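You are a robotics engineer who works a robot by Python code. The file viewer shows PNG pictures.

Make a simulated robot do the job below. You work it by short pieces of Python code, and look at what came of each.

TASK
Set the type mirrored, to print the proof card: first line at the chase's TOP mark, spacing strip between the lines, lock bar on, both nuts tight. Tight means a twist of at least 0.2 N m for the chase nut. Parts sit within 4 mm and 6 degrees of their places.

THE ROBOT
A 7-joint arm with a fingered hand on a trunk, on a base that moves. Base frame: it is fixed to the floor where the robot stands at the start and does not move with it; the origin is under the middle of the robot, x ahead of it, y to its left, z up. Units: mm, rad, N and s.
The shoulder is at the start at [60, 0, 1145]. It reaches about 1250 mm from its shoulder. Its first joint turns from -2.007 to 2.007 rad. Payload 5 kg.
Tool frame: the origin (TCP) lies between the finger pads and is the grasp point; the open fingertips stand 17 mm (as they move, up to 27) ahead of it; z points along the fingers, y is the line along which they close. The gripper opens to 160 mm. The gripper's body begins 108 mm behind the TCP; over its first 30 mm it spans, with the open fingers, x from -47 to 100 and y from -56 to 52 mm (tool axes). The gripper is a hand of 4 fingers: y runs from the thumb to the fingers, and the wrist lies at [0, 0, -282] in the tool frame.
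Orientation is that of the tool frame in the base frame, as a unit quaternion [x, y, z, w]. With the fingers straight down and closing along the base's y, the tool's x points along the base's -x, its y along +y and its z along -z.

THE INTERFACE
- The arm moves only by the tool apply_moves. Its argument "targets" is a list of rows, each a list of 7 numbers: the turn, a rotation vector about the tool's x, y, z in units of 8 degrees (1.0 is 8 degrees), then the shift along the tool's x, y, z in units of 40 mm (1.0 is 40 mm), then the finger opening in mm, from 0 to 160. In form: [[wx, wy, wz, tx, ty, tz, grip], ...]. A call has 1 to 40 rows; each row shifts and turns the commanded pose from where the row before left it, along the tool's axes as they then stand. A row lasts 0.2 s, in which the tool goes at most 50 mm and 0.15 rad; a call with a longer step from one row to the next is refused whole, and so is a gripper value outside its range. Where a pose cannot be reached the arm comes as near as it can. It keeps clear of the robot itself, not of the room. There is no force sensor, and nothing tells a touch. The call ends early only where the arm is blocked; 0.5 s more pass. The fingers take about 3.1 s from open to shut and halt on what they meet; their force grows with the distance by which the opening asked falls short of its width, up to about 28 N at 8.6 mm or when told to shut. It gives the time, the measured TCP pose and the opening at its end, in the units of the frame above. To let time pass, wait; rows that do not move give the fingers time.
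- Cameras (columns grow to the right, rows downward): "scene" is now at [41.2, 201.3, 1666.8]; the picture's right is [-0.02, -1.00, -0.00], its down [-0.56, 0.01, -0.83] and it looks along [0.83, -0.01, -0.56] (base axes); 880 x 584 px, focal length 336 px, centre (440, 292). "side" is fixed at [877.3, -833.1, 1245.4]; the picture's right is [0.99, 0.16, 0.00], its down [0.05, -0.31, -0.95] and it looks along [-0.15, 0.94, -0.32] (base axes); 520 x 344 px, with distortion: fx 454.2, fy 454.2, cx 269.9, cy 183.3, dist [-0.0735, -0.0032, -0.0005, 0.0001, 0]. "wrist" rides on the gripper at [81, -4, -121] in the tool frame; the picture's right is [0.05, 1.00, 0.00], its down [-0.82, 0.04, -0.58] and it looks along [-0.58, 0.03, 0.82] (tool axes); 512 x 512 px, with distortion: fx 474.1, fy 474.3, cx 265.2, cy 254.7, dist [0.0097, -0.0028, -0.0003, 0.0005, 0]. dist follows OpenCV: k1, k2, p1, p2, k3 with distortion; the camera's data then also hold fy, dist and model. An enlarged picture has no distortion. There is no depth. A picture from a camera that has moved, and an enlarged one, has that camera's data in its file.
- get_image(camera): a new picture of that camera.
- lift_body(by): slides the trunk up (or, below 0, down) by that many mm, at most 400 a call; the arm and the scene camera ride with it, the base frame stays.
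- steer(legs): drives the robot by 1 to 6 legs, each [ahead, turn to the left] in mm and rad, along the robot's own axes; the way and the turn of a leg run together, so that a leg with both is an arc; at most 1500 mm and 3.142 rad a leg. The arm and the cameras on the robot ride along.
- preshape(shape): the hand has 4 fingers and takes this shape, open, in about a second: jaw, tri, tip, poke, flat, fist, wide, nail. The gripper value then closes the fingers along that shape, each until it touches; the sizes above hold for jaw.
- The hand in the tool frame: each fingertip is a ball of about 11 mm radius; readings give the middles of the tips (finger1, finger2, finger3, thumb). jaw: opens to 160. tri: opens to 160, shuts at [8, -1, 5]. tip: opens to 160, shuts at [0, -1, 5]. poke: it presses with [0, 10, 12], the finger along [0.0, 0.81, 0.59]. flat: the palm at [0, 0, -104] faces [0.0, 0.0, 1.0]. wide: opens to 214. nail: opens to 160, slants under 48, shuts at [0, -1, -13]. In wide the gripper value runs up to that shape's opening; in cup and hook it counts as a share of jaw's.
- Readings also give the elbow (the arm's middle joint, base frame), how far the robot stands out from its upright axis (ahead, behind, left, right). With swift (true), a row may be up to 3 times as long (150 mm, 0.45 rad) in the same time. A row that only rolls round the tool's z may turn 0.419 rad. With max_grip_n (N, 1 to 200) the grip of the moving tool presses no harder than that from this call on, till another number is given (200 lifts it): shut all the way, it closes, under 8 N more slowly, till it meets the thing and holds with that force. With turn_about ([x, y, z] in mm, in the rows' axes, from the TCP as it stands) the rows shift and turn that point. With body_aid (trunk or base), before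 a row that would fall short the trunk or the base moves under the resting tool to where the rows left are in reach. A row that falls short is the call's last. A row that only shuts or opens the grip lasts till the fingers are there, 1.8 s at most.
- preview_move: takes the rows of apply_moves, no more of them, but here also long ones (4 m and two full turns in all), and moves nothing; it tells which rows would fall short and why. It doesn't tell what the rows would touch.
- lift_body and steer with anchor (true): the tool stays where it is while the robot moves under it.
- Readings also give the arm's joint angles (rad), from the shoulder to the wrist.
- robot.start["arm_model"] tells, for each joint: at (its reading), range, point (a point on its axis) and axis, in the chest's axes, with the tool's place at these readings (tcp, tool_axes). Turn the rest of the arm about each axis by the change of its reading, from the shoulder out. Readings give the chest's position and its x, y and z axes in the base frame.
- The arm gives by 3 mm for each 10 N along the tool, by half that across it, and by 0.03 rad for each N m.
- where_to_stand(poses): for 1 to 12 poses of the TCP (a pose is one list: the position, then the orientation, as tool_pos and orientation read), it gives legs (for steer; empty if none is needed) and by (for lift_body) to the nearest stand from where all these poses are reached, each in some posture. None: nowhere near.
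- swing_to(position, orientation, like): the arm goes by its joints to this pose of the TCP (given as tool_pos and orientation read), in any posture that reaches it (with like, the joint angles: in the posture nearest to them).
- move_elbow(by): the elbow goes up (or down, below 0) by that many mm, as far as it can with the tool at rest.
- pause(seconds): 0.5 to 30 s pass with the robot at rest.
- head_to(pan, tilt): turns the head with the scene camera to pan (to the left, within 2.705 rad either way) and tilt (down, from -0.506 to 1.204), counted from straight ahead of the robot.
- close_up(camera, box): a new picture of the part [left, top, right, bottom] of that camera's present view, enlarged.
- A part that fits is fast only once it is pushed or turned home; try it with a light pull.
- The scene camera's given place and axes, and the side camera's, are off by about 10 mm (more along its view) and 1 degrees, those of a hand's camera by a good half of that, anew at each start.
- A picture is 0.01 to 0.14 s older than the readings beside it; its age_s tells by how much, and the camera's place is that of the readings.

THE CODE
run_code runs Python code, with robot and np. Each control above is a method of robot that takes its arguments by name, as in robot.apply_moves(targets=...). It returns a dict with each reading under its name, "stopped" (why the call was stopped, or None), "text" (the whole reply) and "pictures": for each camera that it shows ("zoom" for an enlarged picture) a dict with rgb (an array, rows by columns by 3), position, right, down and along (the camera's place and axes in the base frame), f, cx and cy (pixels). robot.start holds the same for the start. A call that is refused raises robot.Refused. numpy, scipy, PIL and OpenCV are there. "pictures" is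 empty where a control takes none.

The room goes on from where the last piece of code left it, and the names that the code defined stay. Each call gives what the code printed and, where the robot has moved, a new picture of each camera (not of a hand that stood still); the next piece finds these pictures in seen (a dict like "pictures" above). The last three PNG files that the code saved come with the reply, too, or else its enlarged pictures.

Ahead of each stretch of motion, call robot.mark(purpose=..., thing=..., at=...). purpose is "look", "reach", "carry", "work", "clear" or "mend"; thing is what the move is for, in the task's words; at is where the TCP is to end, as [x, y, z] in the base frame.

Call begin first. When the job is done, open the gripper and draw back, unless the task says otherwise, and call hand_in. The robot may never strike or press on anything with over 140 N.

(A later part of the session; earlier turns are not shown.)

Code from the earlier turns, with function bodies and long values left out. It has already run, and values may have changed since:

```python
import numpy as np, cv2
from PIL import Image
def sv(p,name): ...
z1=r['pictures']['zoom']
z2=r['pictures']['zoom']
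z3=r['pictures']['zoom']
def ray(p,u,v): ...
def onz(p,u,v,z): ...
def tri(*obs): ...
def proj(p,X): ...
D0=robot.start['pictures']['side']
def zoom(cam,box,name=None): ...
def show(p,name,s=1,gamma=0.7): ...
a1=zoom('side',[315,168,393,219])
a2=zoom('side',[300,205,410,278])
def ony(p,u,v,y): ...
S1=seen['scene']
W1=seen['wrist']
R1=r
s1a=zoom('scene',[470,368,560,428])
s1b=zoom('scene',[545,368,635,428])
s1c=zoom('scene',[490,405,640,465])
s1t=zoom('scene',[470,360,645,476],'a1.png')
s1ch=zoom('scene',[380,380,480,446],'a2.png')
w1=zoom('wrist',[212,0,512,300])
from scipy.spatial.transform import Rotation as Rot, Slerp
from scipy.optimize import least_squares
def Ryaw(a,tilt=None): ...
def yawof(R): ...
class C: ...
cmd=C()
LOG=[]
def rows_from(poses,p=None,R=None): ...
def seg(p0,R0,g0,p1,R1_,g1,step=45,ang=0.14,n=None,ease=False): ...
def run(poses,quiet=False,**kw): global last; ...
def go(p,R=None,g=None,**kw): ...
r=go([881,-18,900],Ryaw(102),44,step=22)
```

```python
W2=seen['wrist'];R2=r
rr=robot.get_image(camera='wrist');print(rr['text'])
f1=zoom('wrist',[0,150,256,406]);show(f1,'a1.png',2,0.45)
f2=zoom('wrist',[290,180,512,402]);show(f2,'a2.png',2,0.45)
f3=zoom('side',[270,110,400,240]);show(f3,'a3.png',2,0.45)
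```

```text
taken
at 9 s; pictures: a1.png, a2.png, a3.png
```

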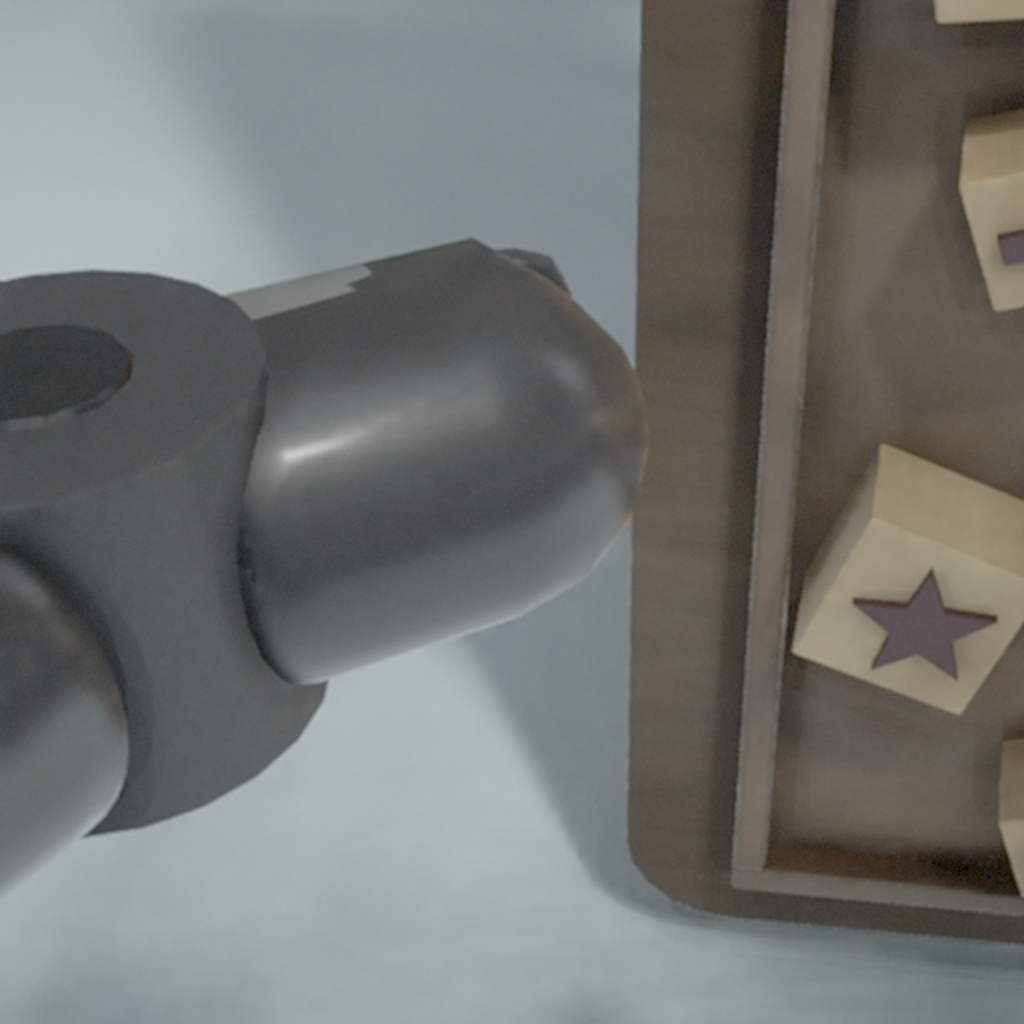

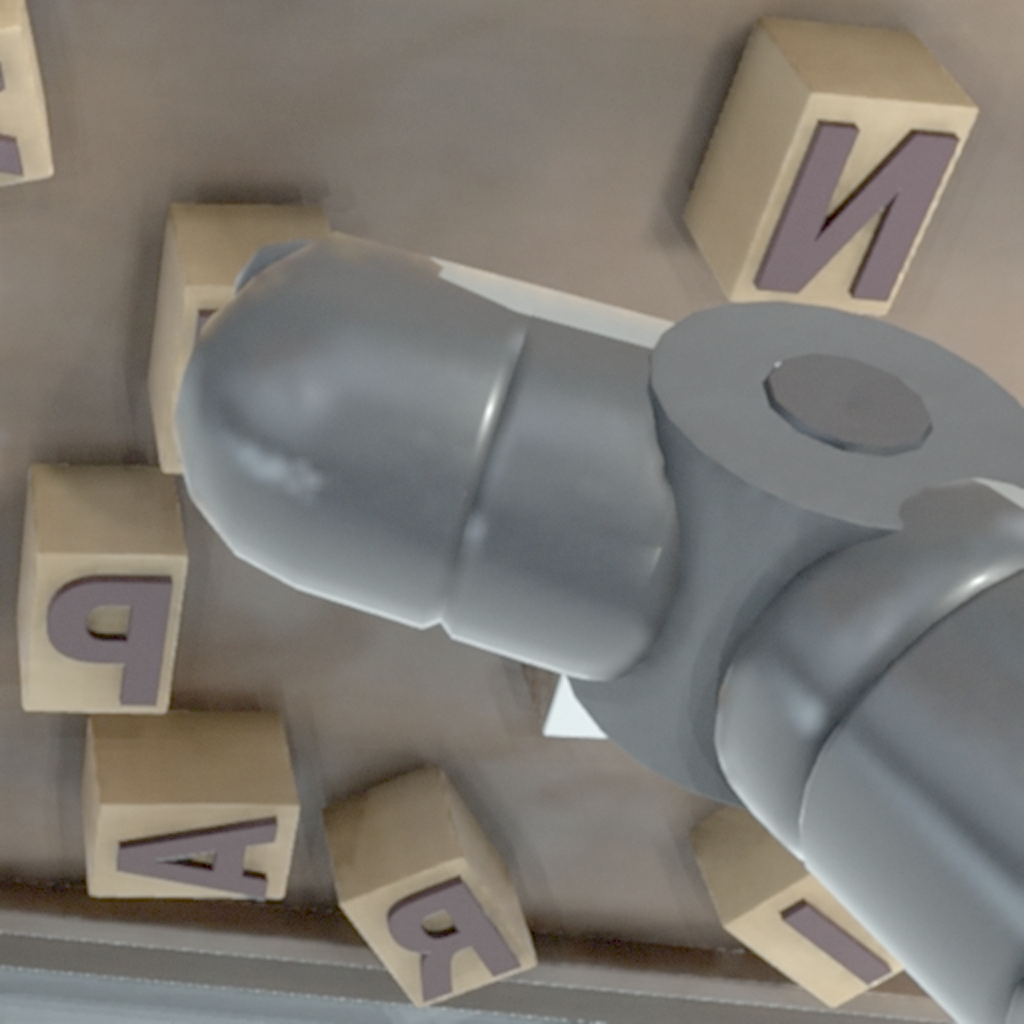

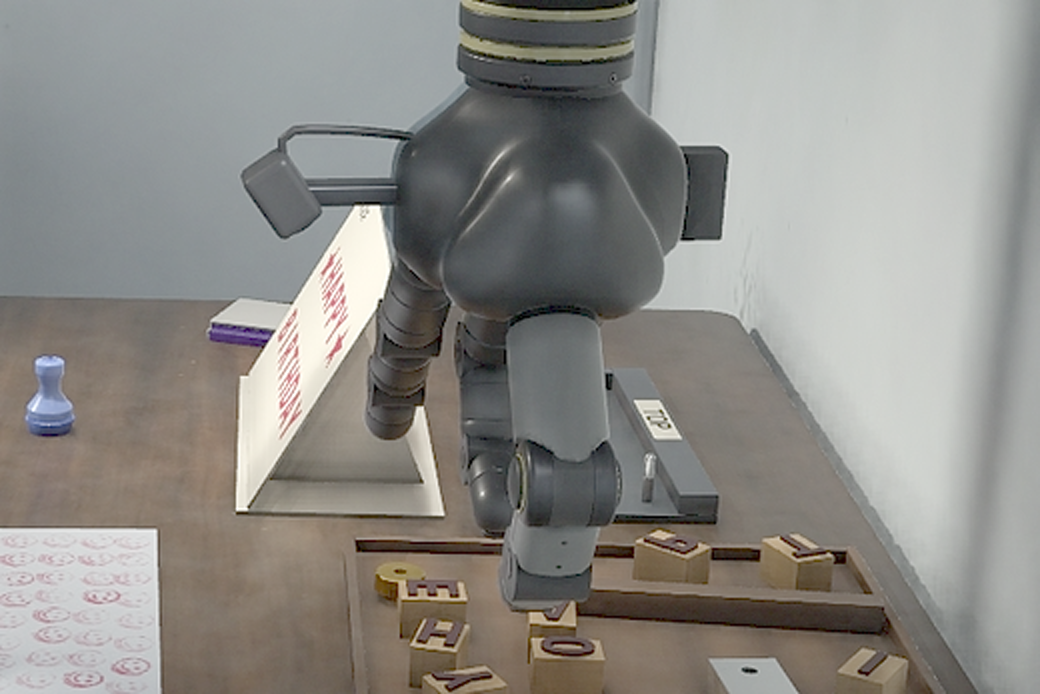

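```python
w2a=zoom('wrist',[200,0,400,200]);show(w2a,'a1.png',2)
w2b=zoom('wrist',[185,235,385,435]);show(w2b,'a2.png',2)
w2c=zoom('wrist',[332,60,512,240]);show(w2c,'a3.png',2)
w2d=zoom('wrist',[332,280,512,460])
w2full=robot.get_image(camera='wrist')['pictures']['wrist']
print({a:b for a,b in w2a.items() if a!='rgb'})
print({a:b for a,b in w2full.items() if a!='rgb'})
r0=robot.preview_move(targets=[[0,0,0,0,0,0,44]]);print(r0['text'])
```

```text
{'position': array([ 802.8,  -36.9, 1021. ]), 'right': array([-0.26,  0.97,  0.  ]), 'down': array([0.79, 0.21, 0.58]), 'along': array([ 0.56,  0.15, -0.82]), 'f': 1215.0, 'cx': 167.0, 'cy': 651.1, 'age_s': 0.04}
{'position': array([ 802.8,  -36.9, 1021. ]), 'right': array([-0.26,  0.97,  0.  ]), 'down': array([0.79, 0.21, 0.58]), 'along': array([ 0.56,  0.15, -0.82]), 'f': 474.1, 'cx': 265.2, 'cy': 254.7, 'fy': 474.3, 'dist': array([ 0.01, -0.  , -0.  ,  0.  ,  0.  ]), 'model': 'radial', 'age_s': 0.04}
every row is in reach
fingertips at the last pose, as now bent (base frame): [[826.0, 98.0, 915.0], [874.0, 14.0, 912.0], [885.0, 110.0, 915.0], [889.0, -54.0, 913.0]]
at 9 s; pictures: scene, wrist, side, a1.png, a2.png, a3.png
```

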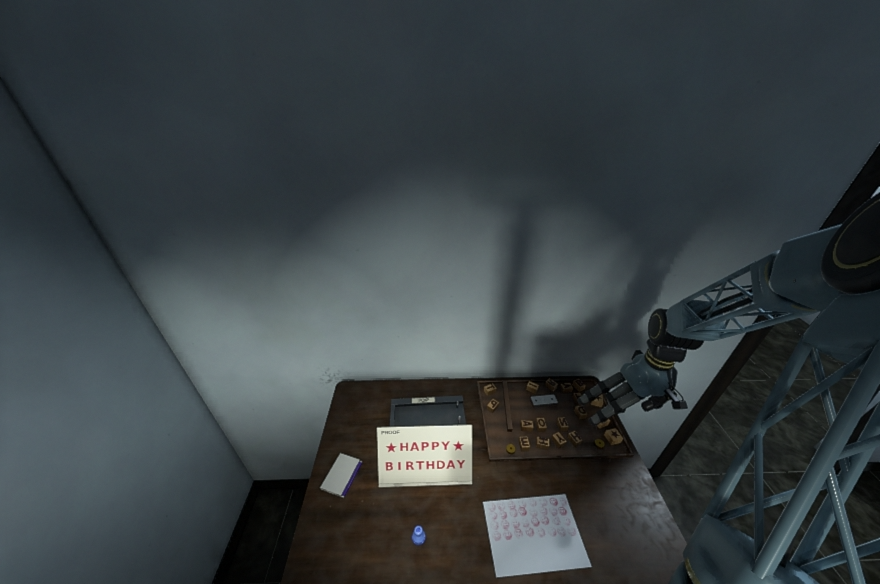

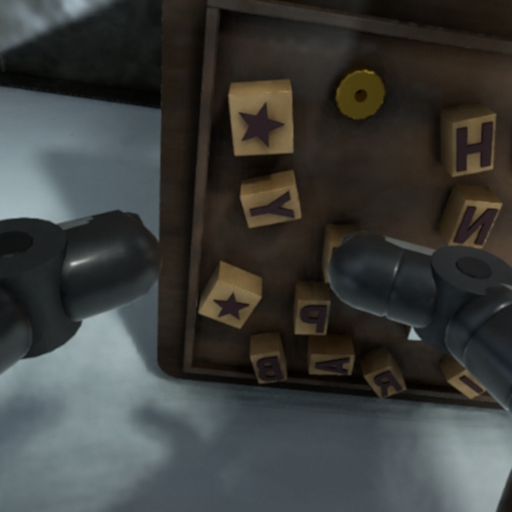

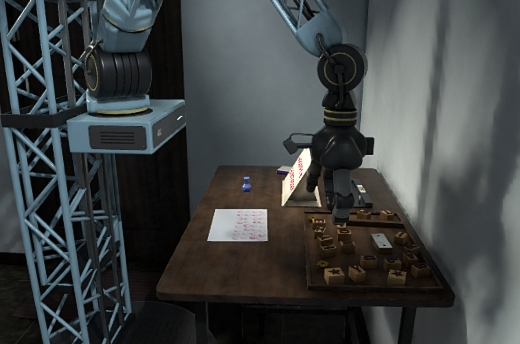

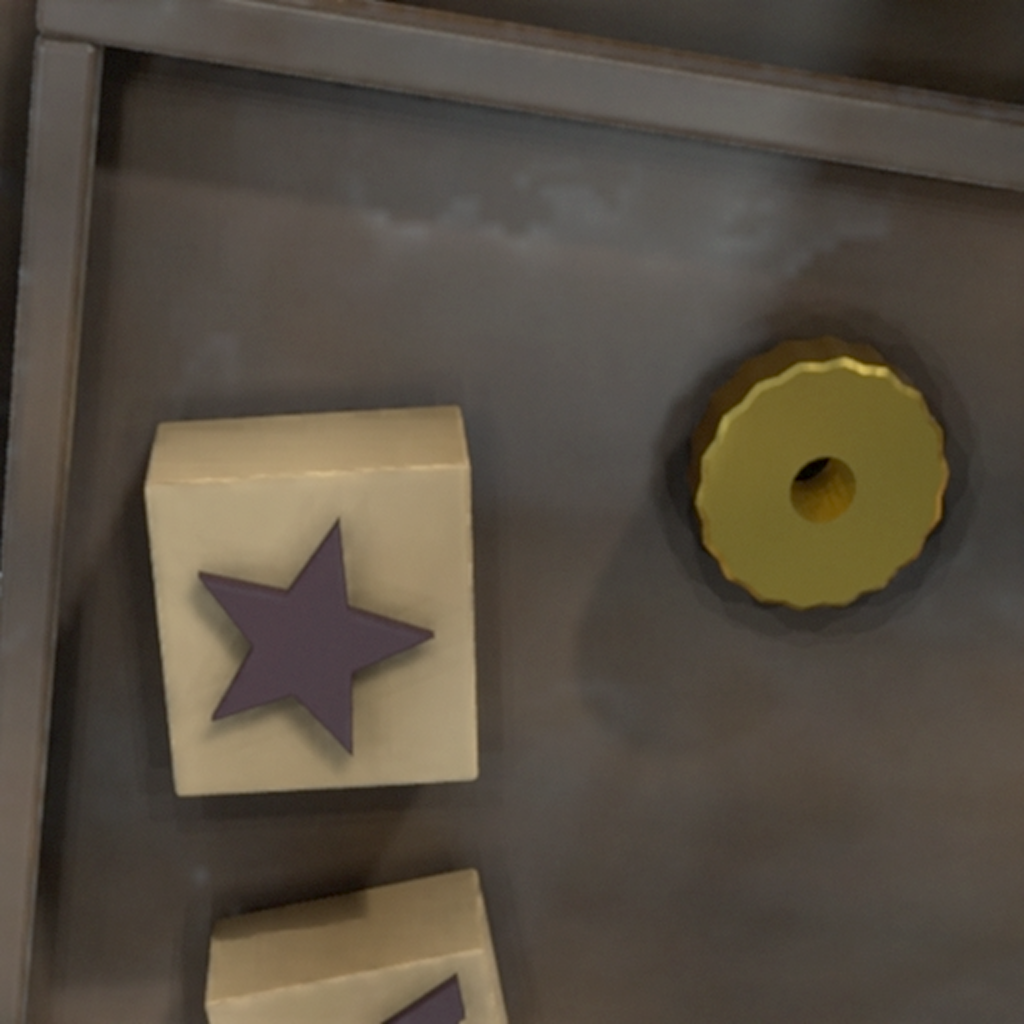

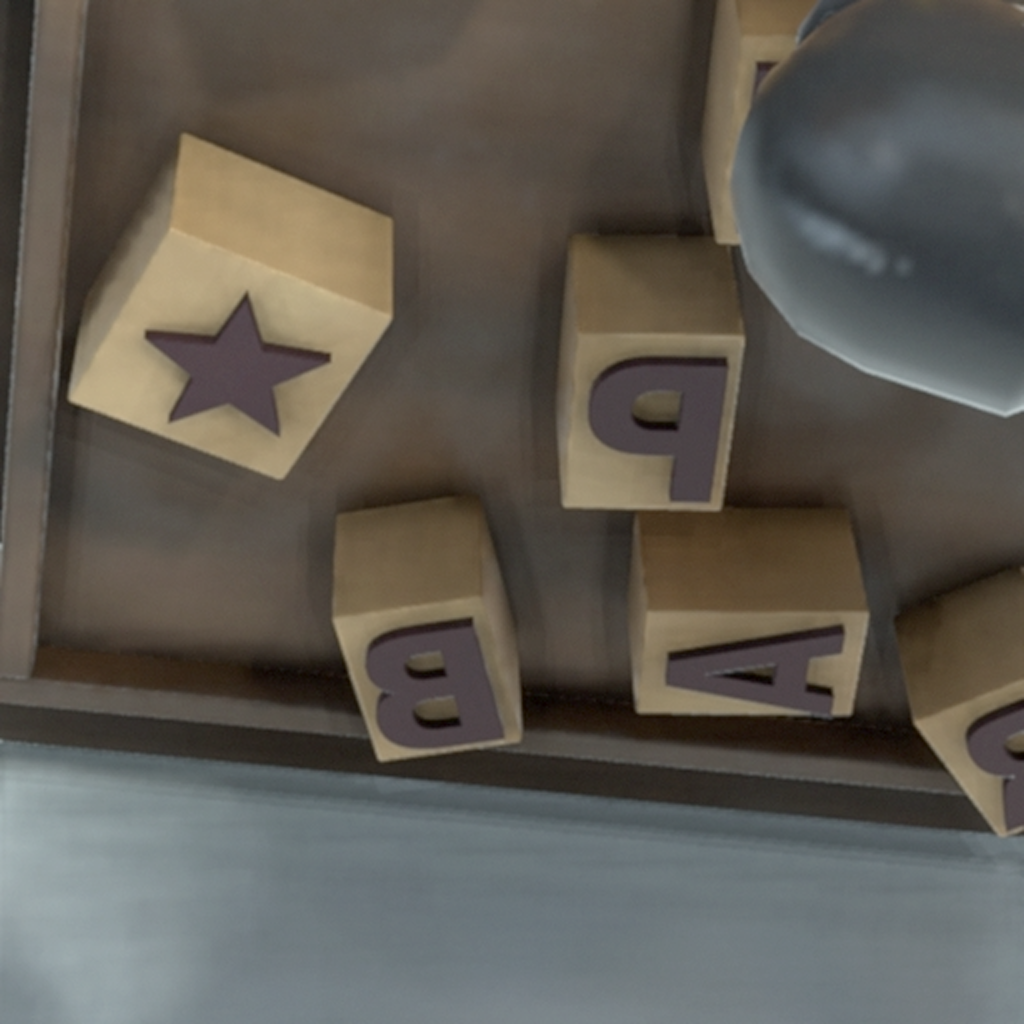

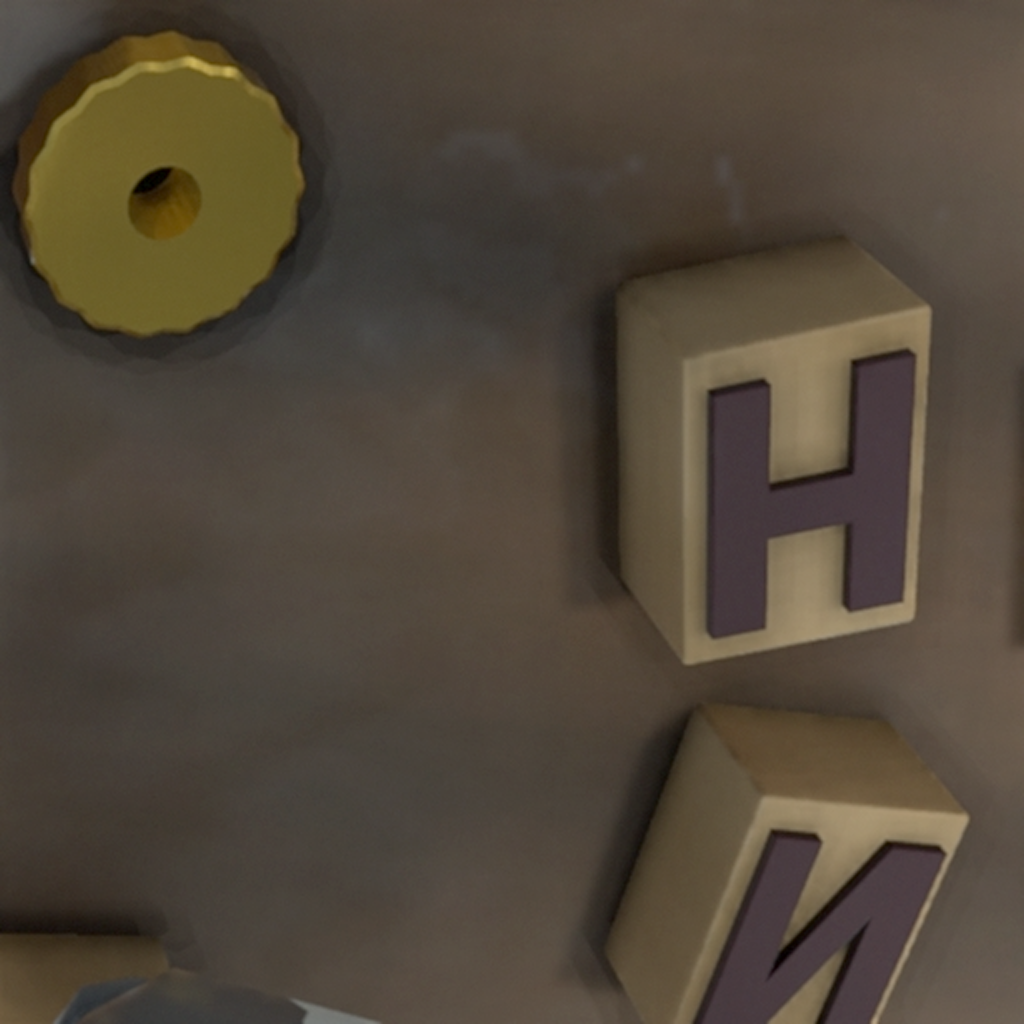

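```python
from scipy.ndimage import map_coordinates, gaussian_filter
def adj(p,c):
    """camera p with mount correction c=(rx,ry,rz [deg], tx,ty,tz) in its own axes"""
    M=np.stack([p['right'],p['down'],p['along']],1); U,_,Vt=np.linalg.svd(M); M=U@Vt
    M2=M@Rot.from_rotvec(np.radians(c[:3])).as_matrix()
    q=dict(p); q['position']=np.array(p['position'])+M@np.array(c[3:6]); q['right'],q['down'],q['along']=M2.T
    return q
click={'T':[(70,139),(113,119),(131,143),(86,163)],'P1':[(88,226),(117,197),(145,213),(116,245)],
'I':[(298,108),(345,127),(336,149),(287,131)],'R':[(400,93),(441,121),(421,141),(380,112)],
'A1':[(457,121),(503,116),(518,140),(469,146)],'B':[(519,103),(548,96),(580,128),(549,136)],
'P2':[(520,170),(553,165),(576,203),(544,208)],'D':[(532,234),(565,230),(590,269),(556,274)],
'S1':[(612,164),(667,174),(669,211),(615,200)],'Y1':[(633,296),(677,277),(702,307),(657,327)],
'S2':[(682,353),(734,344),(769,395),(716,405)],'H1':[(495,374),(528,358),(565,401),(531,418)],
'Y2':[(415,378),(445,363),(484,409),(453,425)],'H2':[(339,386),(397,398),(398,430),(339,418)],
'E':[(250,386),(288,385),(301,437),(256,438)],'A2':[(258,304),(312,306),(319,338),(262,336)],
'O':[(335,292),(372,293),(385,338),(347,338)],'N':[(440,290),(476,289),(495,336),(458,337)]}
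tguess={'T':-60,'P1':-30,'I':-120,'R':-130,'A1':-80,'B':-160,'P2':180,'D':180,'S1':-100,'Y1':115,'S2':100,'H1':20,'Y2':-150,'H2':80,'E':5,'A2':-85,'O':5,'N':5}
def cen(q):
    q=np.array(q,float); a,b,c,d=[np.append(v,1) for v in q]; x=np.cross(np.cross(a,c),np.cross(b,d)); return x[:2]/x[2]
obs=[]  # (pic,cam,poseid,name,uv)
for n,q in click.items(): obs.append((s1t,'scene','S1',n,cen(q)))
for pic,n,q in [(w2a,'S2',[(145,487),(470,462),(478,777),(177,797)]),(w2b,'S1',[(172,228),(392,317),(282,479),(68,401)]),
 (w2b,'P2',[(579,334),(745,336),(721,511),(564,507)]),(w2b,'B',[(333,617),(481,596),(522,741),(379,761)]),(w2b,'A1',[(647,611),(869,612),(851,716),(637,713)]),
 (w2c,'H1',[(685,359),(931,306),(913,620),(686,665)])]: obs.append((pic,'wrist','W2',n,cen(q)/2))
for n,q in [('S2',[(108,258),(236,240),(252,369),(129,388)]),('H1',[(579,274),(667,243),(683,365),(599,391)]),('Y2',[(765,273),(855,241),(870,361),(784,389)]),
 ('N',[(636,441),(722,443),(698,552),(619,552)]),('O',[(881,449),(962,456),(922,565),(847,560)]),('D',[(352,566),(436,562),(433,663),(356,669)]),
 ('S1',[(113,692),(218,719),(176,803),(79,773)]),('P2',[(303,713),(376,711),(376,804),(303,808)]),('B',[(207,878),(279,866),(298,934),(233,951)]),('A1',[(346,855),(451,851),(450,908),(349,915)])]: obs.append((w1,'wrist','W1',n,cen(q)/2))
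for n,q in [('N',[(372,341),(503,341),(517,380),(384,380)]),('D',[(570,478),(713,475),(732,517),(589,520)]),('O',[(348,233),(468,234),(481,266),(359,266)]),('H1',[(182,380),(310,364),(339,404),(219,425)]),
 ('P2',[(788,508),(924,503),(959,546),(822,553)]),('I',[(931,253),(1015,272),(976,308),(888,293)]),('P1',[(532,62),(577,44),(669,71),(626,90)]),('T',[(756,60),(818,51),(884,86),(821,95)])]: obs.append((a2,'side','D',n,cen(q)/2))
names=list(click); cams=['wrist','scene','side']
sig={'wrist':[.6]*3+[4,4,6],'scene':[1]*3+[8,8,14],'side':[1]*3+[8,8,14]}
def unpack(x):
    return x[0],{c:x[1+6*i:7+6*i] for i,c in enumerate(cams)},{n:x[19+2*i:21+2*i] for i,n in enumerate(names)}
def res(x):
    zt,cc,P=unpack(x); out=[]
    for pic,c,pid,n,uv in obs: out+=list((proj(adj(pic,cc[c]),[*P[n],zt])[0]-uv)/1.2)
    for c in cams: out+=list(cc[c]/np.array(sig[c]))
    return np.array(out)
x0=np.r_[790,np.zeros(18),np.concatenate([onz(s1t,*cen(click[n]),790)[:2] for n in names])]
s=least_squares(res,x0,loss='soft_l1'); zt,CC,P=unpack(s.x)
print(zt,CC,np.abs(s.fun).max(),np.sqrt((s.fun**2).mean()))
BL={}
for n in names:
    q=np.array([onz(adj(s1t,CC['scene']),*uv,zt) for uv in click[n]])
    e1=(q[1]-q[0]+q[2]-q[3])/2; e2=(q[3]-q[0]+q[2]-q[1])/2
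    a1_=np.degrees(np.arctan2(e1[1],e1[0]));a2_=np.degrees(np.arctan2(e2[1],e2[0]))
    f=lambda a:(a-tguess[n]+45)%90-45
    BL[n]=np.array([*P[n],tguess[n]+(f(a1_)+f(a2_))/2]); print(n,BL[n],np.linalg.norm(e1).round(1),np.linalg.norm(e2).round(1))
```

```text
781.0963095453106 {'wrist': array([ 0.05,  0.36, -0.18,  0.56, -1.09, -4.61]), 'scene': array([-0.93,  0.29,  0.03,  1.76, -1.79,  8.58]), 'side': array([-0.18,  0.16, -0.49, -0.21,  4.22, -6.18])} 2.2144006091169883 0.5544407499884323
T [1017.11  334.71  -58.84] 34.5 21.1
P1 [955.45 326.66 -35.99] 30.5 20.2
I [1039.4   192.95 -114.15] 31.7 21.2
R [1054.79  130.73 -133.02] 31.2 23.9
A1 [1047.54   83.26  -77.13] 32.7 20.1
B [1063.75   39.33 -155.55] 22.8 29.2
P2 [1006.26   54.21  195.02] 22.2 29.3
D [956.8   58.98 194.69] 21.7 28.4
S1 [1010.26   -3.36 -101.06] 32.4 29.2
Y1 [928.26   4.4  115.09] 34.1 21.3
S2 [883.65 -14.75 105.7 ] 32.9 32.4
H1 [865.71  98.46  29.35] 24.4 29.0
Y2 [ 857.1   144.75 -149.45] 22.0 31.2
H2 [843.87 191.47  81.94] 31.7 19.6
E [838.2  244.45   4.88] 23.2 30.9
A2 [895.12 229.6  -87.72] 32.2 20.9
O [902.31 187.52   4.62] 21.9 29.9
N [909.86 123.8    7.46] 21.7 31.0
at 9 s; pictures: none, as the robot has not moved
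```

```python
def Rz(a):
    a=np.radians(a);c,s=np.cos(a),np.sin(a);return np.array([[c,-s,0],[s,c,0],[0,0,1.]])
def boxpts(c,R,dims):
    """c: middle of the bottom face; dims (along x, along y, height)"""
    L,W,H=dims
    loc=np.array([[sx*L/2,sy*W/2,z] for z in (0,H) for sx,sy in ((1,1),(-1,1),(-1,-1),(1,-1))])
    return np.asarray(c)+loc@R.T
FACES={'top':(4,5,6,7),'bot':(3,2,1,0),'py':(0,1,5,4),'nx':(1,2,6,5),'ny':(2,3,7,6),'px':(3,0,4,7)}
EDG={}
for f,v in FACES.items():
    for i in range(4): EDG.setdefault(tuple(sorted((v[i],v[(i+1)%4]))),[]).append(f)
def gray(p,s=1.0):
    k=('_g',s)
    if k not in p:
        im=(p['rgb']/255.)**0.6; p[k]=gaussian_filter(im[...,0]*.5+im[...,1]*.4+im[...,2]*.1,s)
    return p[k]
def occluded(o,X,boxes):
    occ=np.zeros(len(X),bool)
    for c,R,d in boxes:
        oo=R.T@(o-c); D=(X-o)@R; lo=np.array([-d[0]/2-.6,-d[1]/2-.6,0]);hi=np.array([d[0]/2+.6,d[1]/2+.6,d[2]+1.8])
        with np.errstate(all='ignore'):
            t1=(lo-oo)/D;t2=(hi-oo)/D
        tn=np.minimum(t1,t2).max(1);tf=np.maximum(t1,t2).min(1)
        occ|=(tn<tf)&(tn<0.999)&(tf>0)
    return occ
def search(pic,uv,nrm,w,sign,s=1.0,thr=0.006):
    g=gray(pic,s); t=np.arange(-w,w+.01,.5); tg=np.stack([-nrm[:,1],nrm[:,0]],1)
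    prof=0
    for k in (-1.5,0,1.5):
        P=uv[:,None,:]+t[None,:,None]*nrm[:,None,:]+k*tg[:,None,:]
        prof=prof+map_coordinates(g,[P[...,1]-.5,P[...,0]-.5],order=1,mode='nearest')/3
    d=np.gradient(prof,axis=1)*2
    d=np.abs(d) if sign==0 else -sign*d
    sc=d*np.exp(-.5*(t/(w*.9))**2); j=sc[:,1:-1].argmax(1)+1; i=np.arange(len(uv))
    a,b,c=d[i,j-1],d[i,j],d[i,j+1]; den=a-2*b+c
    off=np.where(den<-1e-9,.5*(a-c)/np.where(den<-1e-9,den,-1),0).clip(-1,1)
    H,W=g.shape; ok=(b>thr)&(j>1)&(j<len(t)-2)&(uv[:,0]>3)&(uv[:,0]<W-3)&(uv[:,1]>3)&(uv[:,1]<H-3)
    return uv+nrm*(t[j]+off*.5)[:,None],ok,b
def boxobs(pic,cam,box,others,w,n=7,mask=None,inner=True,bottom=True,thr=0.006,sign=1):
    """returns list of (i,j,s,uv,normal): edge point at share s between corners i,j"""
    c,R,d=box; V=boxpts(c,R,d); o=cam['position']; U=proj(cam,V); vis={}
    for f,v in FACES.items():
        nn=np.cross(V[v[1]]-V[v[0]],V[v[2]]-V[v[1]]);nn/=np.linalg.norm(nn); m=V[list(v)].mean(0)
        vis[f]=nn@(o-m)/np.linalg.norm(o-m)
    out=[]; ss=np.linspace(.12,.88,n)
    for (i,j),fs in EDG.items():
        vf=[f for f in fs if vis[f]>0]
        if not vf: continue
        if len(vf)==2 and ('top' not in vf or not inner or min(vis[f] for f in vf)<.15): continue
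        if len(vf)==1 and vf[0]!='top' and vis[vf[0]]<.1: continue
        if j<4 and not bottom: continue
        e=U[j]-U[i]; l=np.linalg.norm(e)
        if l<8: continue
        f='top' if 'top' in vf else vf[0]
        nr=np.array([-e[1],e[0]])/l
        if nr@((U[i]+U[j])/2-U[list(FACES[f])].mean(0))<0: nr=-nr
        X=V[i]+ss[:,None]*(V[j]-V[i]); uv=proj(cam,X)
        q,ok,b=search(pic,uv,np.tile(nr,(n,1)),w,sign,thr=thr)
        ok&=~occluded(o,X,others)
        if mask is not None: ok&=mask(X,uv)
        out+=[(i,j,ss[k],q[k],nr) for k in range(n) if ok[k]]
    return out
def packobs(ob):
    return (np.array([o[0] for o in ob]),np.array([o[1] for o in ob]),np.array([o[2] for o in ob]),np.array([o[3] for o in ob]),np.array([o[4] for o in ob]))
def edgeres(cam,box,pk):
    V=boxpts(*box); i,j,s,q,nr=pk
    return ((proj(cam,V[i]+s[:,None]*(V[j]-V[i]))-q)*nr).sum(1)
def drawbox(im,cam,box,s=1,col=(0,255,0)):
    U=proj(cam,boxpts(*box))*s
    for (i,j) in EDG:
        if j>=4: cv2.line(im,tuple(np.int32((U[i]-.5)*16)),tuple(np.int32((U[j]-.5)*16)),col,1,cv2.LINE_AA,4)
def canvas(pic,s=1,gamma=.6):
    im=(255*(pic['rgb']/255.)**gamma).astype(np.uint8)
    return np.ascontiguousarray(cv2.resize(im,None,fx=s,fy=s,interpolation=cv2.INTER_CUBIC))
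views=[(s1t,'scene','S1'),(s1a,'scene','S1'),(s1b,'scene','S1'),(s1c,'scene','S1'),(z1,'scene','S0'),(a2,'side','D'),(z3,'side','D'),(w1,'wrist','W1'),(w2a,'wrist','W2'),(w2b,'wrist','W2'),(w2c,'wrist','W2')]
pids=['S0','S1','W1','W2']
DIM=np.array([32,21.3,32,21.]); z0=zt-21; PN={p:np.zeros(6) for p in pids}
def bbox(n,b,DIM,z0): return (np.array([b[0],b[1],z0]),Rz(b[2]),(DIM[0],DIM[2] if n[0]=='S' else DIM[1],DIM[3]))
def getcam(pic,c,pid,CC,PN): return adj(pic,CC[c]+(PN[pid] if pid in PN else 0))
def notfinger(pic):
    hsv=cv2.cvtColor(pic['rgb'],cv2.COLOR_RGB2HSV); r=pic['rgb'].astype(int)
    m=gaussian_filter((r[...,2]>=r[...,0]).astype(float),2)>.8
    m=cv2.dilate(cv2.morphologyEx(m.astype(np.uint8),cv2.MORPH_OPEN,np.ones((15,15))),np.ones((13,13)))
    return lambda X,uv: m[np.clip(uv[:,1].astype(int),0,m.shape[0]-1),np.clip(uv[:,0].astype(int),0,m.shape[1]-1)]==0
from scipy.sparse import lil_matrix
for it,w in enumerate((7,5,3,2.5)):
    OB=[]
    for pic,c,pid in views:
        cam=getcam(pic,c,pid,CC,PN); mk=notfinger(pic) if pid=='W2' else None
        for n in names:
            ob=boxobs(pic,cam,bbox(n,BL[n],DIM,z0),[bbox(m,BL[m],DIM,z0) for m in names if m!=n],w,n=5,mask=mk)
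            if len(ob)>3: OB.append((pic,c,pid,n,packobs(ob)))
    def unp(x): return x[0],x[1:5],{c:x[5+6*i:11+6*i] for i,c in enumerate(cams)},{p:x[23+6*i:29+6*i] for i,p in enumerate(pids)},{n:x[47+3*i:50+3*i] for i,n in enumerate(names)}
    def res(x):
        z0,D,cc,pn,B=unp(x); out=[]; cache={}
        for pic,c,pid,n,pk in OB:
            if id(pic) not in cache: cache[id(pic)]=getcam(pic,c,pid,cc,pn)
            out.append(edgeres(cache[id(pic)],bbox(n,B[n],D,z0),pk)/1.0)
        for c in cams: out.append(cc[c]/np.array(sig[c]))
        for p in pids: out.append(pn[p]/np.array([.06]*3+[.6]*3))
        return np.concatenate(out)
    x0=np.r_[z0,DIM,np.concatenate([CC[c] for c in cams]),np.concatenate([PN[p] for p in pids]),np.concatenate([BL[n] for n in names])]
    s=least_squares(res,x0,loss='soft_l1',max_nfev=8,x_scale='jac'); z0,DIM,CC,PN,BL=unp(s.x)
    print(it,len(s.fun),np.median(np.abs(s.fun)),z0,DIM)
print(CC,PN); 
for n in names: print(n,BL[n])
for nm,(pic,c,pid),sc in (('a1.png',views[0],1.5),('a2.png',views[7],2),('a3.png',views[9],2)):
    im=canvas(pic,sc); cam=getcam(pic,c,pid,CC,PN)
    for n in names: drawbox(im,cam,bbox(n,BL[n],DIM,z0),sc)
    Image.fromarray(im).save(nm)
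```

```text
0 3973 0.48553870520693776 760.1919468316152 [31.83 21.67 33.15 20.67]
1 3977 0.363320466334211 761.9283075750983 [31.8  21.85 33.17 20.12]
2 3900 0.32853353947127484 761.957468125375 [31.83 21.89 33.17 20.17]
3 3826 0.2987376904712829 761.8206438835324 [31.84 21.9  33.2  20.27]
{'wrist': array([-0.11,  0.39, -0.33,  0.64, -1.85, -3.91]), 'scene': array([-1.15,  0.16, -0.22,  2.15, -4.99,  9.26]), 'side': array([-0.14,  0.02, -0.67,  1.78,  4.24, -5.9 ])} {'S0': array([ 0.01, -0.02, -0.02,  0.04,  0.07, -0.1 ]), 'S1': array([-0.01,  0.02,  0.02, -0.03, -0.09,  0.11]), 'W1': array([ 0.02,  0.  , -0.02,  0.21, -0.22,  0.21]), 'W2': array([-0.02, -0.  ,  0.02, -0.2 ,  0.18, -0.25])}
T [1016.58  333.74  -59.67]
P1 [954.   326.87 -35.08]
I [1038.47  194.14 -116.16]
R [1055.5   130.27 -132.34]
A1 [1047.06   83.46  -75.45]
B [1062.91   39.26 -152.73]
P2 [1006.03   54.33  194.  ]
D [956.45  59.04 193.96]
S1 [1009.74   -3.17 -102.32]
Y1 [929.8    3.29 118.01]
S2 [883.62 -14.9  108.57]
H1 [865.55  97.63  28.34]
Y2 [ 856.94  144.03 -149.47]
H2 [843.06 191.23  81.51]
E [836.31 243.31   6.8 ]
A2 [894.19 229.28 -88.84]
O [901.59 186.98   4.77]
N [909.52 123.5    8.95]
at 9 s; pictures: a1.png, a2.png, a3.png
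```

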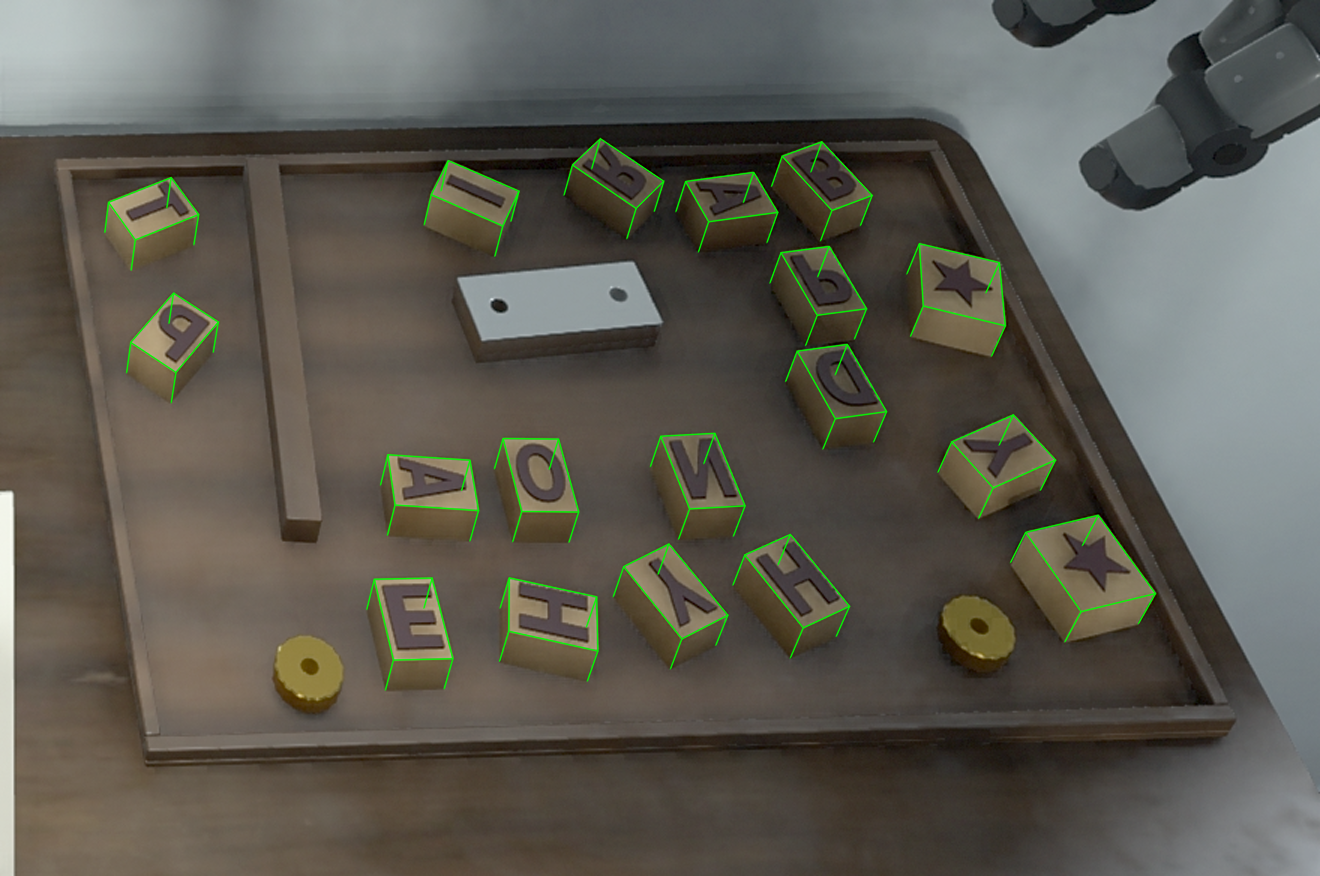

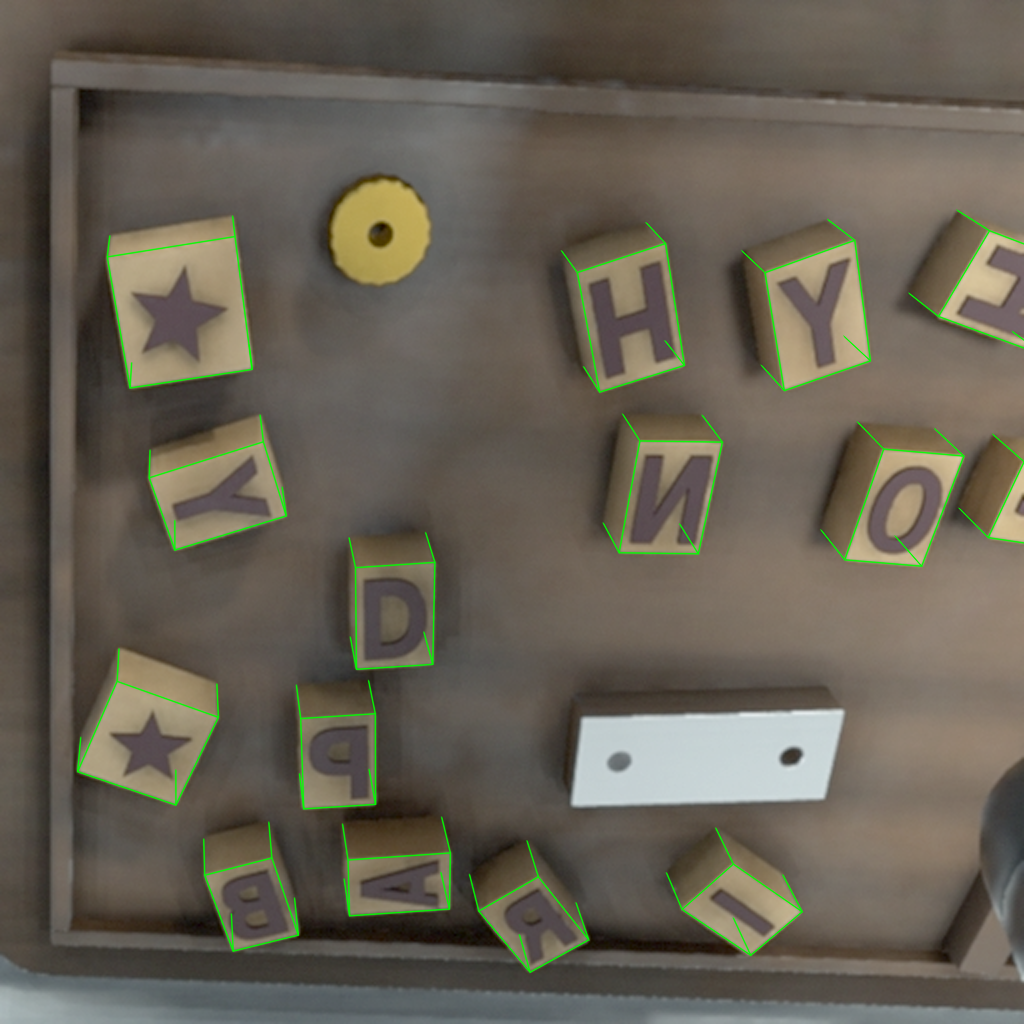

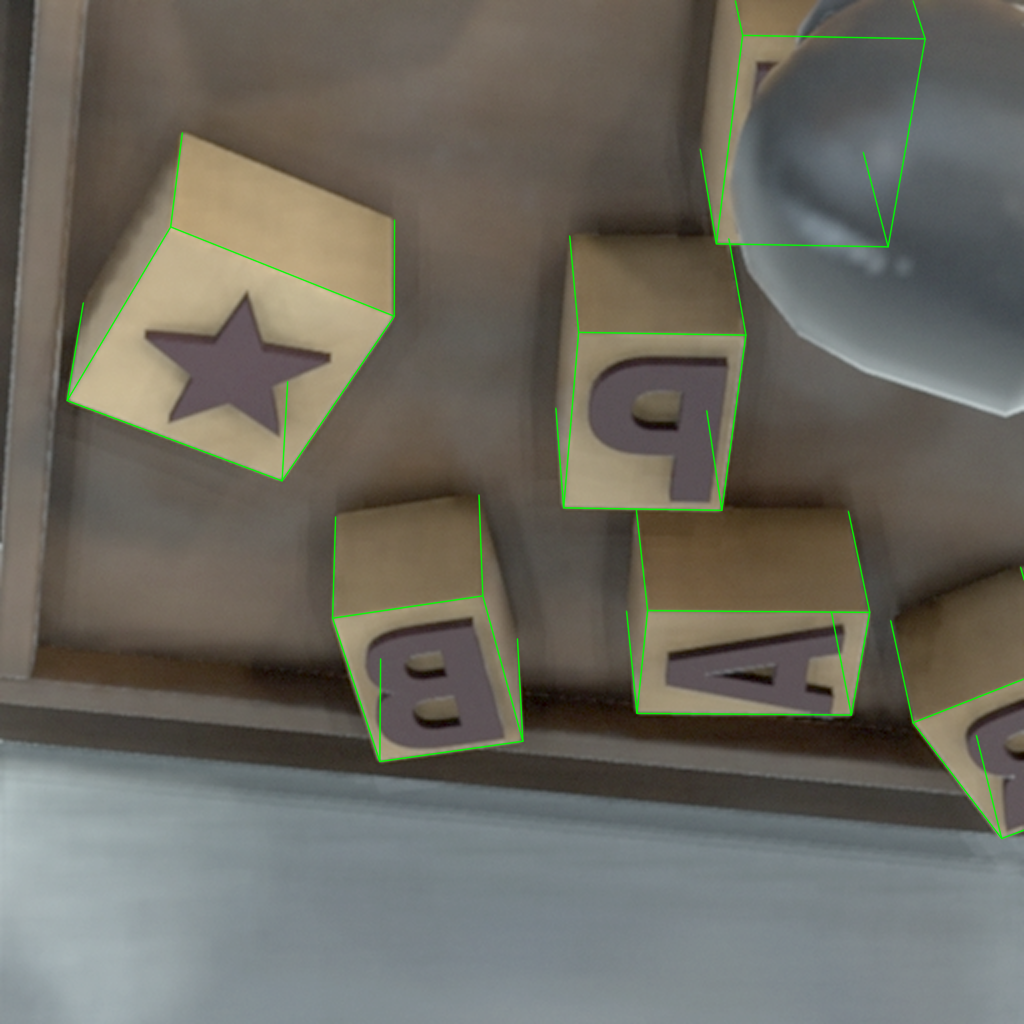

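```python
cS=lambda p,pid='S1': getcam(p,'scene',pid,CC,PN); cD=lambda p: getcam(p,'side','D',CC,PN); cW1=getcam(w1,'wrist','W1',CC,PN)
A=cS(s1ch);Bq=cD(a1);T=cS(s1t);Q=cD(a2)
pts={'top far R':((726,139),(766,471)),'top near R':((732,186),(668,471)),'inner L top':((131,220),(501,167)),'inner L floor':((133,238),(499,207)),'floor R':((732,207),(668,517)),
'near wall R in':((761,387),(306,465)),'top far L':((102,170),(584,154)),'stud1 top':((682,193),(595,369)),'stud1 base':((681,246),(588,485)),'stud2 top':((700,322),(361,369)),'stud2 base':((698,376),(355,483))}
PT={}
for k,(u,v) in pts.items():
    X,e=tri((A,*u),(Bq,v[0]/2,v[1]/2)); PT[k]=X; print(k,X,e)
print('--strip')
for u,v in (((187,346),(332,122)),((213,346),(328,139)),((187,104),(973,178)),((213,360),(327,187))):
    print(tri((T,*u),(Q,v[0]/2,v[1]/2)))
print('--bar')
for u,v,w_ in (((304,185),(783,270),(844,709)),((422,175),(870,403),(570,806)),((441,215),(744,406),(579,716)),((321,226),(663,271),(844,709)),((333,203),(736,290),(791,757)),((412,196),(793,380),(619,762))):
    print(tri((T,*u),(Q,v[0]/2,v[1]/2)),tri((T,*u),(cW1,w_[0]/2,w_[1]/2)))
print('--nuts')
print(tri((T,653,417),(Q,214/2,547/2),(cW1,190,117),(getcam(w2a,'wrist','W2',CC,PN),823/2,489/2)),tri((T,206,444),(Q,119/2,116/2)))
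print('--tray')
print(tri((T,821,473),(cW1,52/2,60/2)),tri((T,627,94),(cW1,51/2,943/2)),tri((T,38,107),(Q,921/2,73/2)),tri((T,97,491),(Q,24/2,55/2)))
Z2=cS(z2,'S0');D0c=cD(D0)
print('--card');print(tri((Z2,638,174),(A,807,400)),tri((Z2,138,223),(cS(S1),377,427.5)),tri((Z2,666,300),(D0c,321,205.5)))
g1=zoom('side',[270,135,390,215]);show(g1,'a1.png',2,.5)
g2=zoom('side',[400,210,500,320]);show(g2,'a2.png',2,.5)
```

```text
top far R [982.01 422.78 774.65] [0.0, 0.0]
top near R [961.24 419.78 774.58] [0.5, 0.5]
inner L top [926.92 631.3  774.52] [0.2, 0.2]
inner L floor [927.17 631.42 763.83] [0.2, 0.2]
floor R [961.48 419.38 763.5 ] [0.2, 0.2]
near wall R in [882.35 407.23 774.65] [0.0, 0.0]
top far L [947.56 646.17 774.26] [0.3, 0.3]
stud1 top [944.59 437.46 790.81] [0.3, 0.3]
stud1 base [944.28 436.94 762.87] [0.6, 0.6]
stud2 top [893.59 428.79 790.48] [0.6, 0.6]
stud2 base [892.99 428.54 762.82] [0.6, 0.6]
--strip
(array([877.7 , 288.38, 775.12]), [0.4, 0.4])
(array([877.47, 273.49, 776.46]), [0.3, 0.3])
(array([1053.7 ,  276.31,  777.89]), [0.5, 0.5])
(array([877.85, 271.72, 762.46]), [0.1, 0.1])
--bar
(array([997.17, 206.67, 776.6 ]), [0.1, 0.1]) (array([978.  , 205.5 , 780.15]), [13.3, 13.3])
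(array([1012.31,  130.62,  776.78]), [0.3, 0.3]) (array([1013.29,  130.13,  775.31]), [0.1, 0.1])
(array([982.15, 124.3 , 776.58]), [0.2, 0.2]) (array([983.17, 123.53, 774.57]), [0.7, 0.7])
(array([966.35, 200.12, 776.9 ]), [0.3, 0.3]) (array([966.49, 199.91, 776.33]), [0.6, 0.6])
(array([984.23, 190.44, 777.34]), [0.1, 0.1]) (array([984.38, 190.3 , 776.91]), [0.3, 0.3])
(array([994.8 , 139.95, 777.02]), [0.0, 0.0]) (array([995.19, 139.67, 776.22]), [0.2, 0.2])
--nuts
(array([857.79,  31.1 , 775.31]), [0.2, 0.1, 0.2, 0.0]) (array([818.01, 282.06, 775.1 ]), [0.1, 0.1])
--tray
(array([834.49, -53.72, 771.21]), [1.5, 1.5]) (array([1097.51,  -21.55,  771.04]), [0.1, 0.1]) (array([1050.06,  374.4 ,  768.98]), [0.2, 0.2]) (array([787.11, 341.69, 768.73]), [1.9, 1.9])
--card
(array([801.45, 397.52, 891.79]), [0.1, 0.1]) (array([774.27, 637.64, 888.84]), [0.3, 0.3]) (array([832.95, 401.75, 763.1 ]), [1.1, 1.1])
at 9 s; pictures: a1.png, a2.png
```

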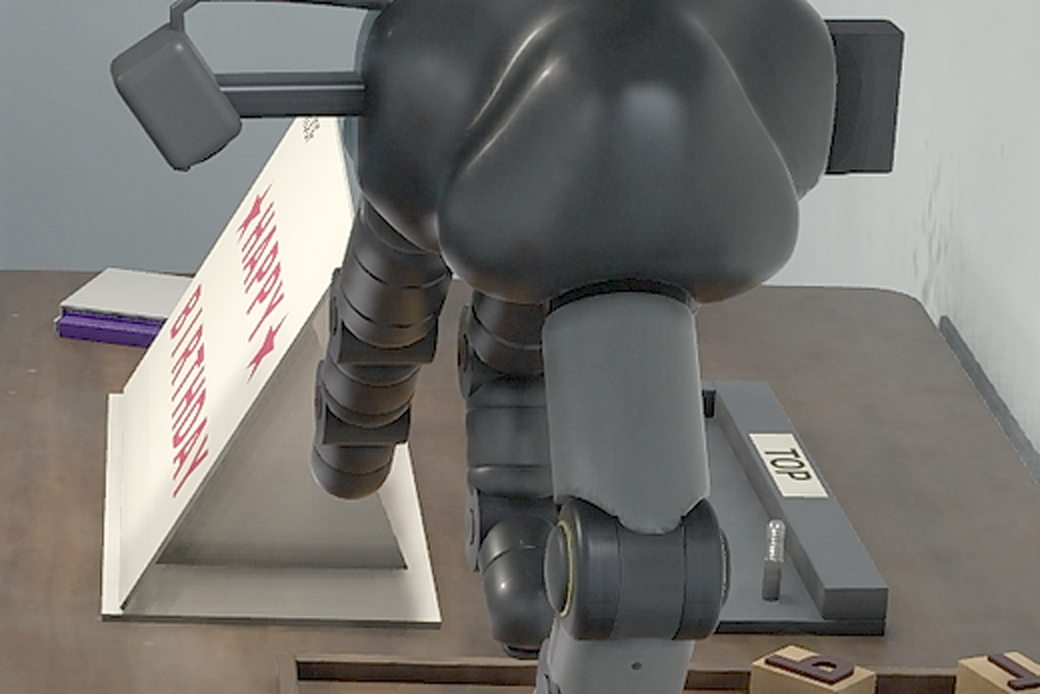

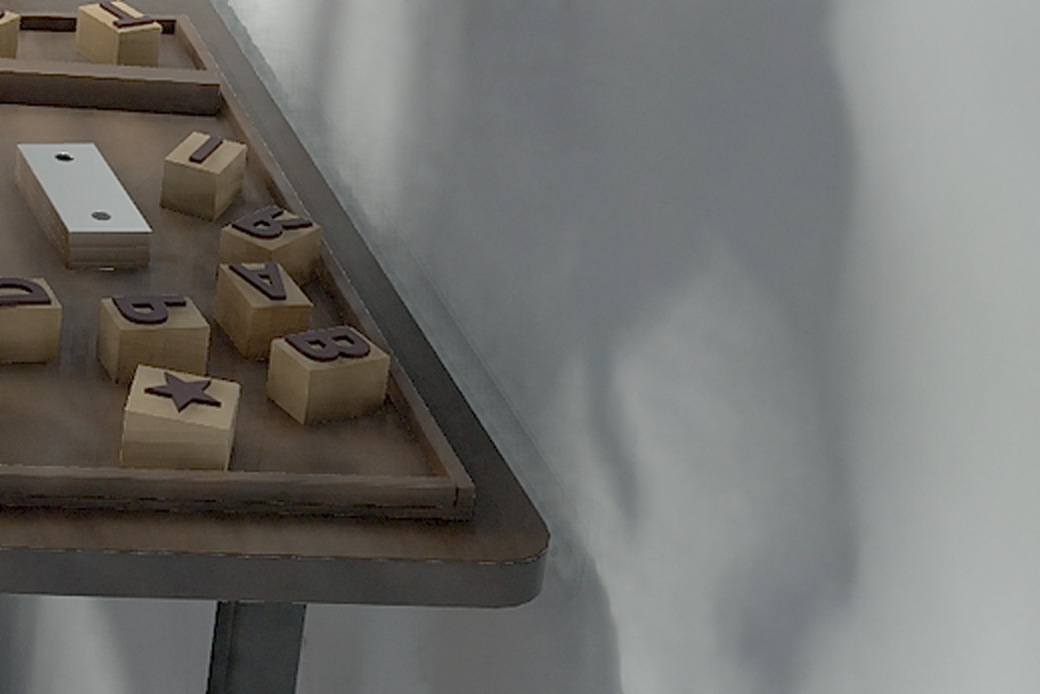

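```python
W0=robot.start['pictures']['wrist']; cW0=adj(W0,CC['wrist']); cW1f=getcam(W1,'wrist','W1',CC,PN)
show(W0,'a1.png',2,.45); show(W1,'a2.png',2,.45)
def fitbox(vs,box,free=('x','y','yaw'),ws=(6,4,2.5,2),others=(),sign=1,thr=.006,n=9,inner=True,bottom=True,mask=None):
    c,R,d=box; c=np.array(c,float); d=np.array(d,float); keys=['x','y','z','rx','ry','yaw','L','W','H']; idx=[keys.index(k) for k in free]
    def mk(x):
        f=np.zeros(9); f[idx]=x
        return (c+f[:3],Rot.from_rotvec(np.radians(f[3:6])).as_matrix()@R,d+f[6:])
    x=np.zeros(len(idx))
    for w in ws:
        OB=[(cam,packobs(ob)) for cam in vs for ob in [boxobs(cam,cam,mk(x),list(others),w,n=n,sign=sign,thr=thr,inner=inner,bottom=bottom,mask=mask)] if len(ob)>2]
        s=least_squares(lambda x:np.concatenate([edgeres(cam,mk(x),pk) for cam,pk in OB]+[x*.02]),x,loss='soft_l1',f_scale=.7); x=s.x
    return mk(x),(len(s.fun),round(float(np.median(np.abs(s.fun))),2))
hd=lambda R:np.degrees(np.arctan2(R[1,0],R[0,0]))
allb=[bbox(n,BL[n],DIM,z0) for n in names]
vs=[cS(s1t),cS(s1a),cS(z1,'S0'),cD(a2)]
strip,e=fitbox(vs,([965.5,275,z0],Rz(-3.5),[176,14,14]),free=('x','y','yaw','L','W','H'),others=allb,sign=0,thr=.004);print(strip[0],hd(strip[1]),strip[2],e)
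bar,e=fitbox([cS(s1t),cS(s1a),cS(z1,'S0'),cD(a2),cW1],([989.5,165.4,z0],Rz(101.6),[77.5,31.2,14.5]),free=('x','y','yaw','L','W','H'),others=allb,sign=0,bottom=False);print(bar[0],hd(bar[1]),bar[2],e)
im=canvas(s1a,1.3);drawbox(im,cS(s1a),strip,1.3);drawbox(im,cS(s1a),bar,1.3);Image.fromarray(im).save('a3.png')
for uv in [(200,214),(290,211),(380,207)]: print('skirt W0',onz(cW0,*uv,0))
for uv in [(50,99),(120,101),(195,103)]: print('skirt W1',onz(cW1f,*uv,0))
for uv in [(250,286),(380,290),(490,294)]: print('table edge',onz(cW1f,*uv,759))
```

```text
[965.53 277.28 761.82] -1.5050637705803525 [177.07  13.32  14.02] (123, 0.51)
[989.41 164.94 761.82] 101.69692871601413 [77.66 31.22 14.94] (246, 0.28)
skirt W0 [1181.08 -465.67    0.  ]
skirt W0 [1155.78 -204.88    0.  ]
skirt W0 [1127.55   53.18    0.  ]
skirt W1 [1220.05 -499.23    0.  ]
skirt W1 [1195.02 -327.19    0.  ]
skirt W1 [1167.79 -141.43    0.  ]
table edge [1116.63    7.64  759.  ]
table edge [1096.54  161.81  759.  ]
table edge [1080.23  294.06  759.  ]
at 9 s; pictures: a1.png, a2.png, a3.png
```

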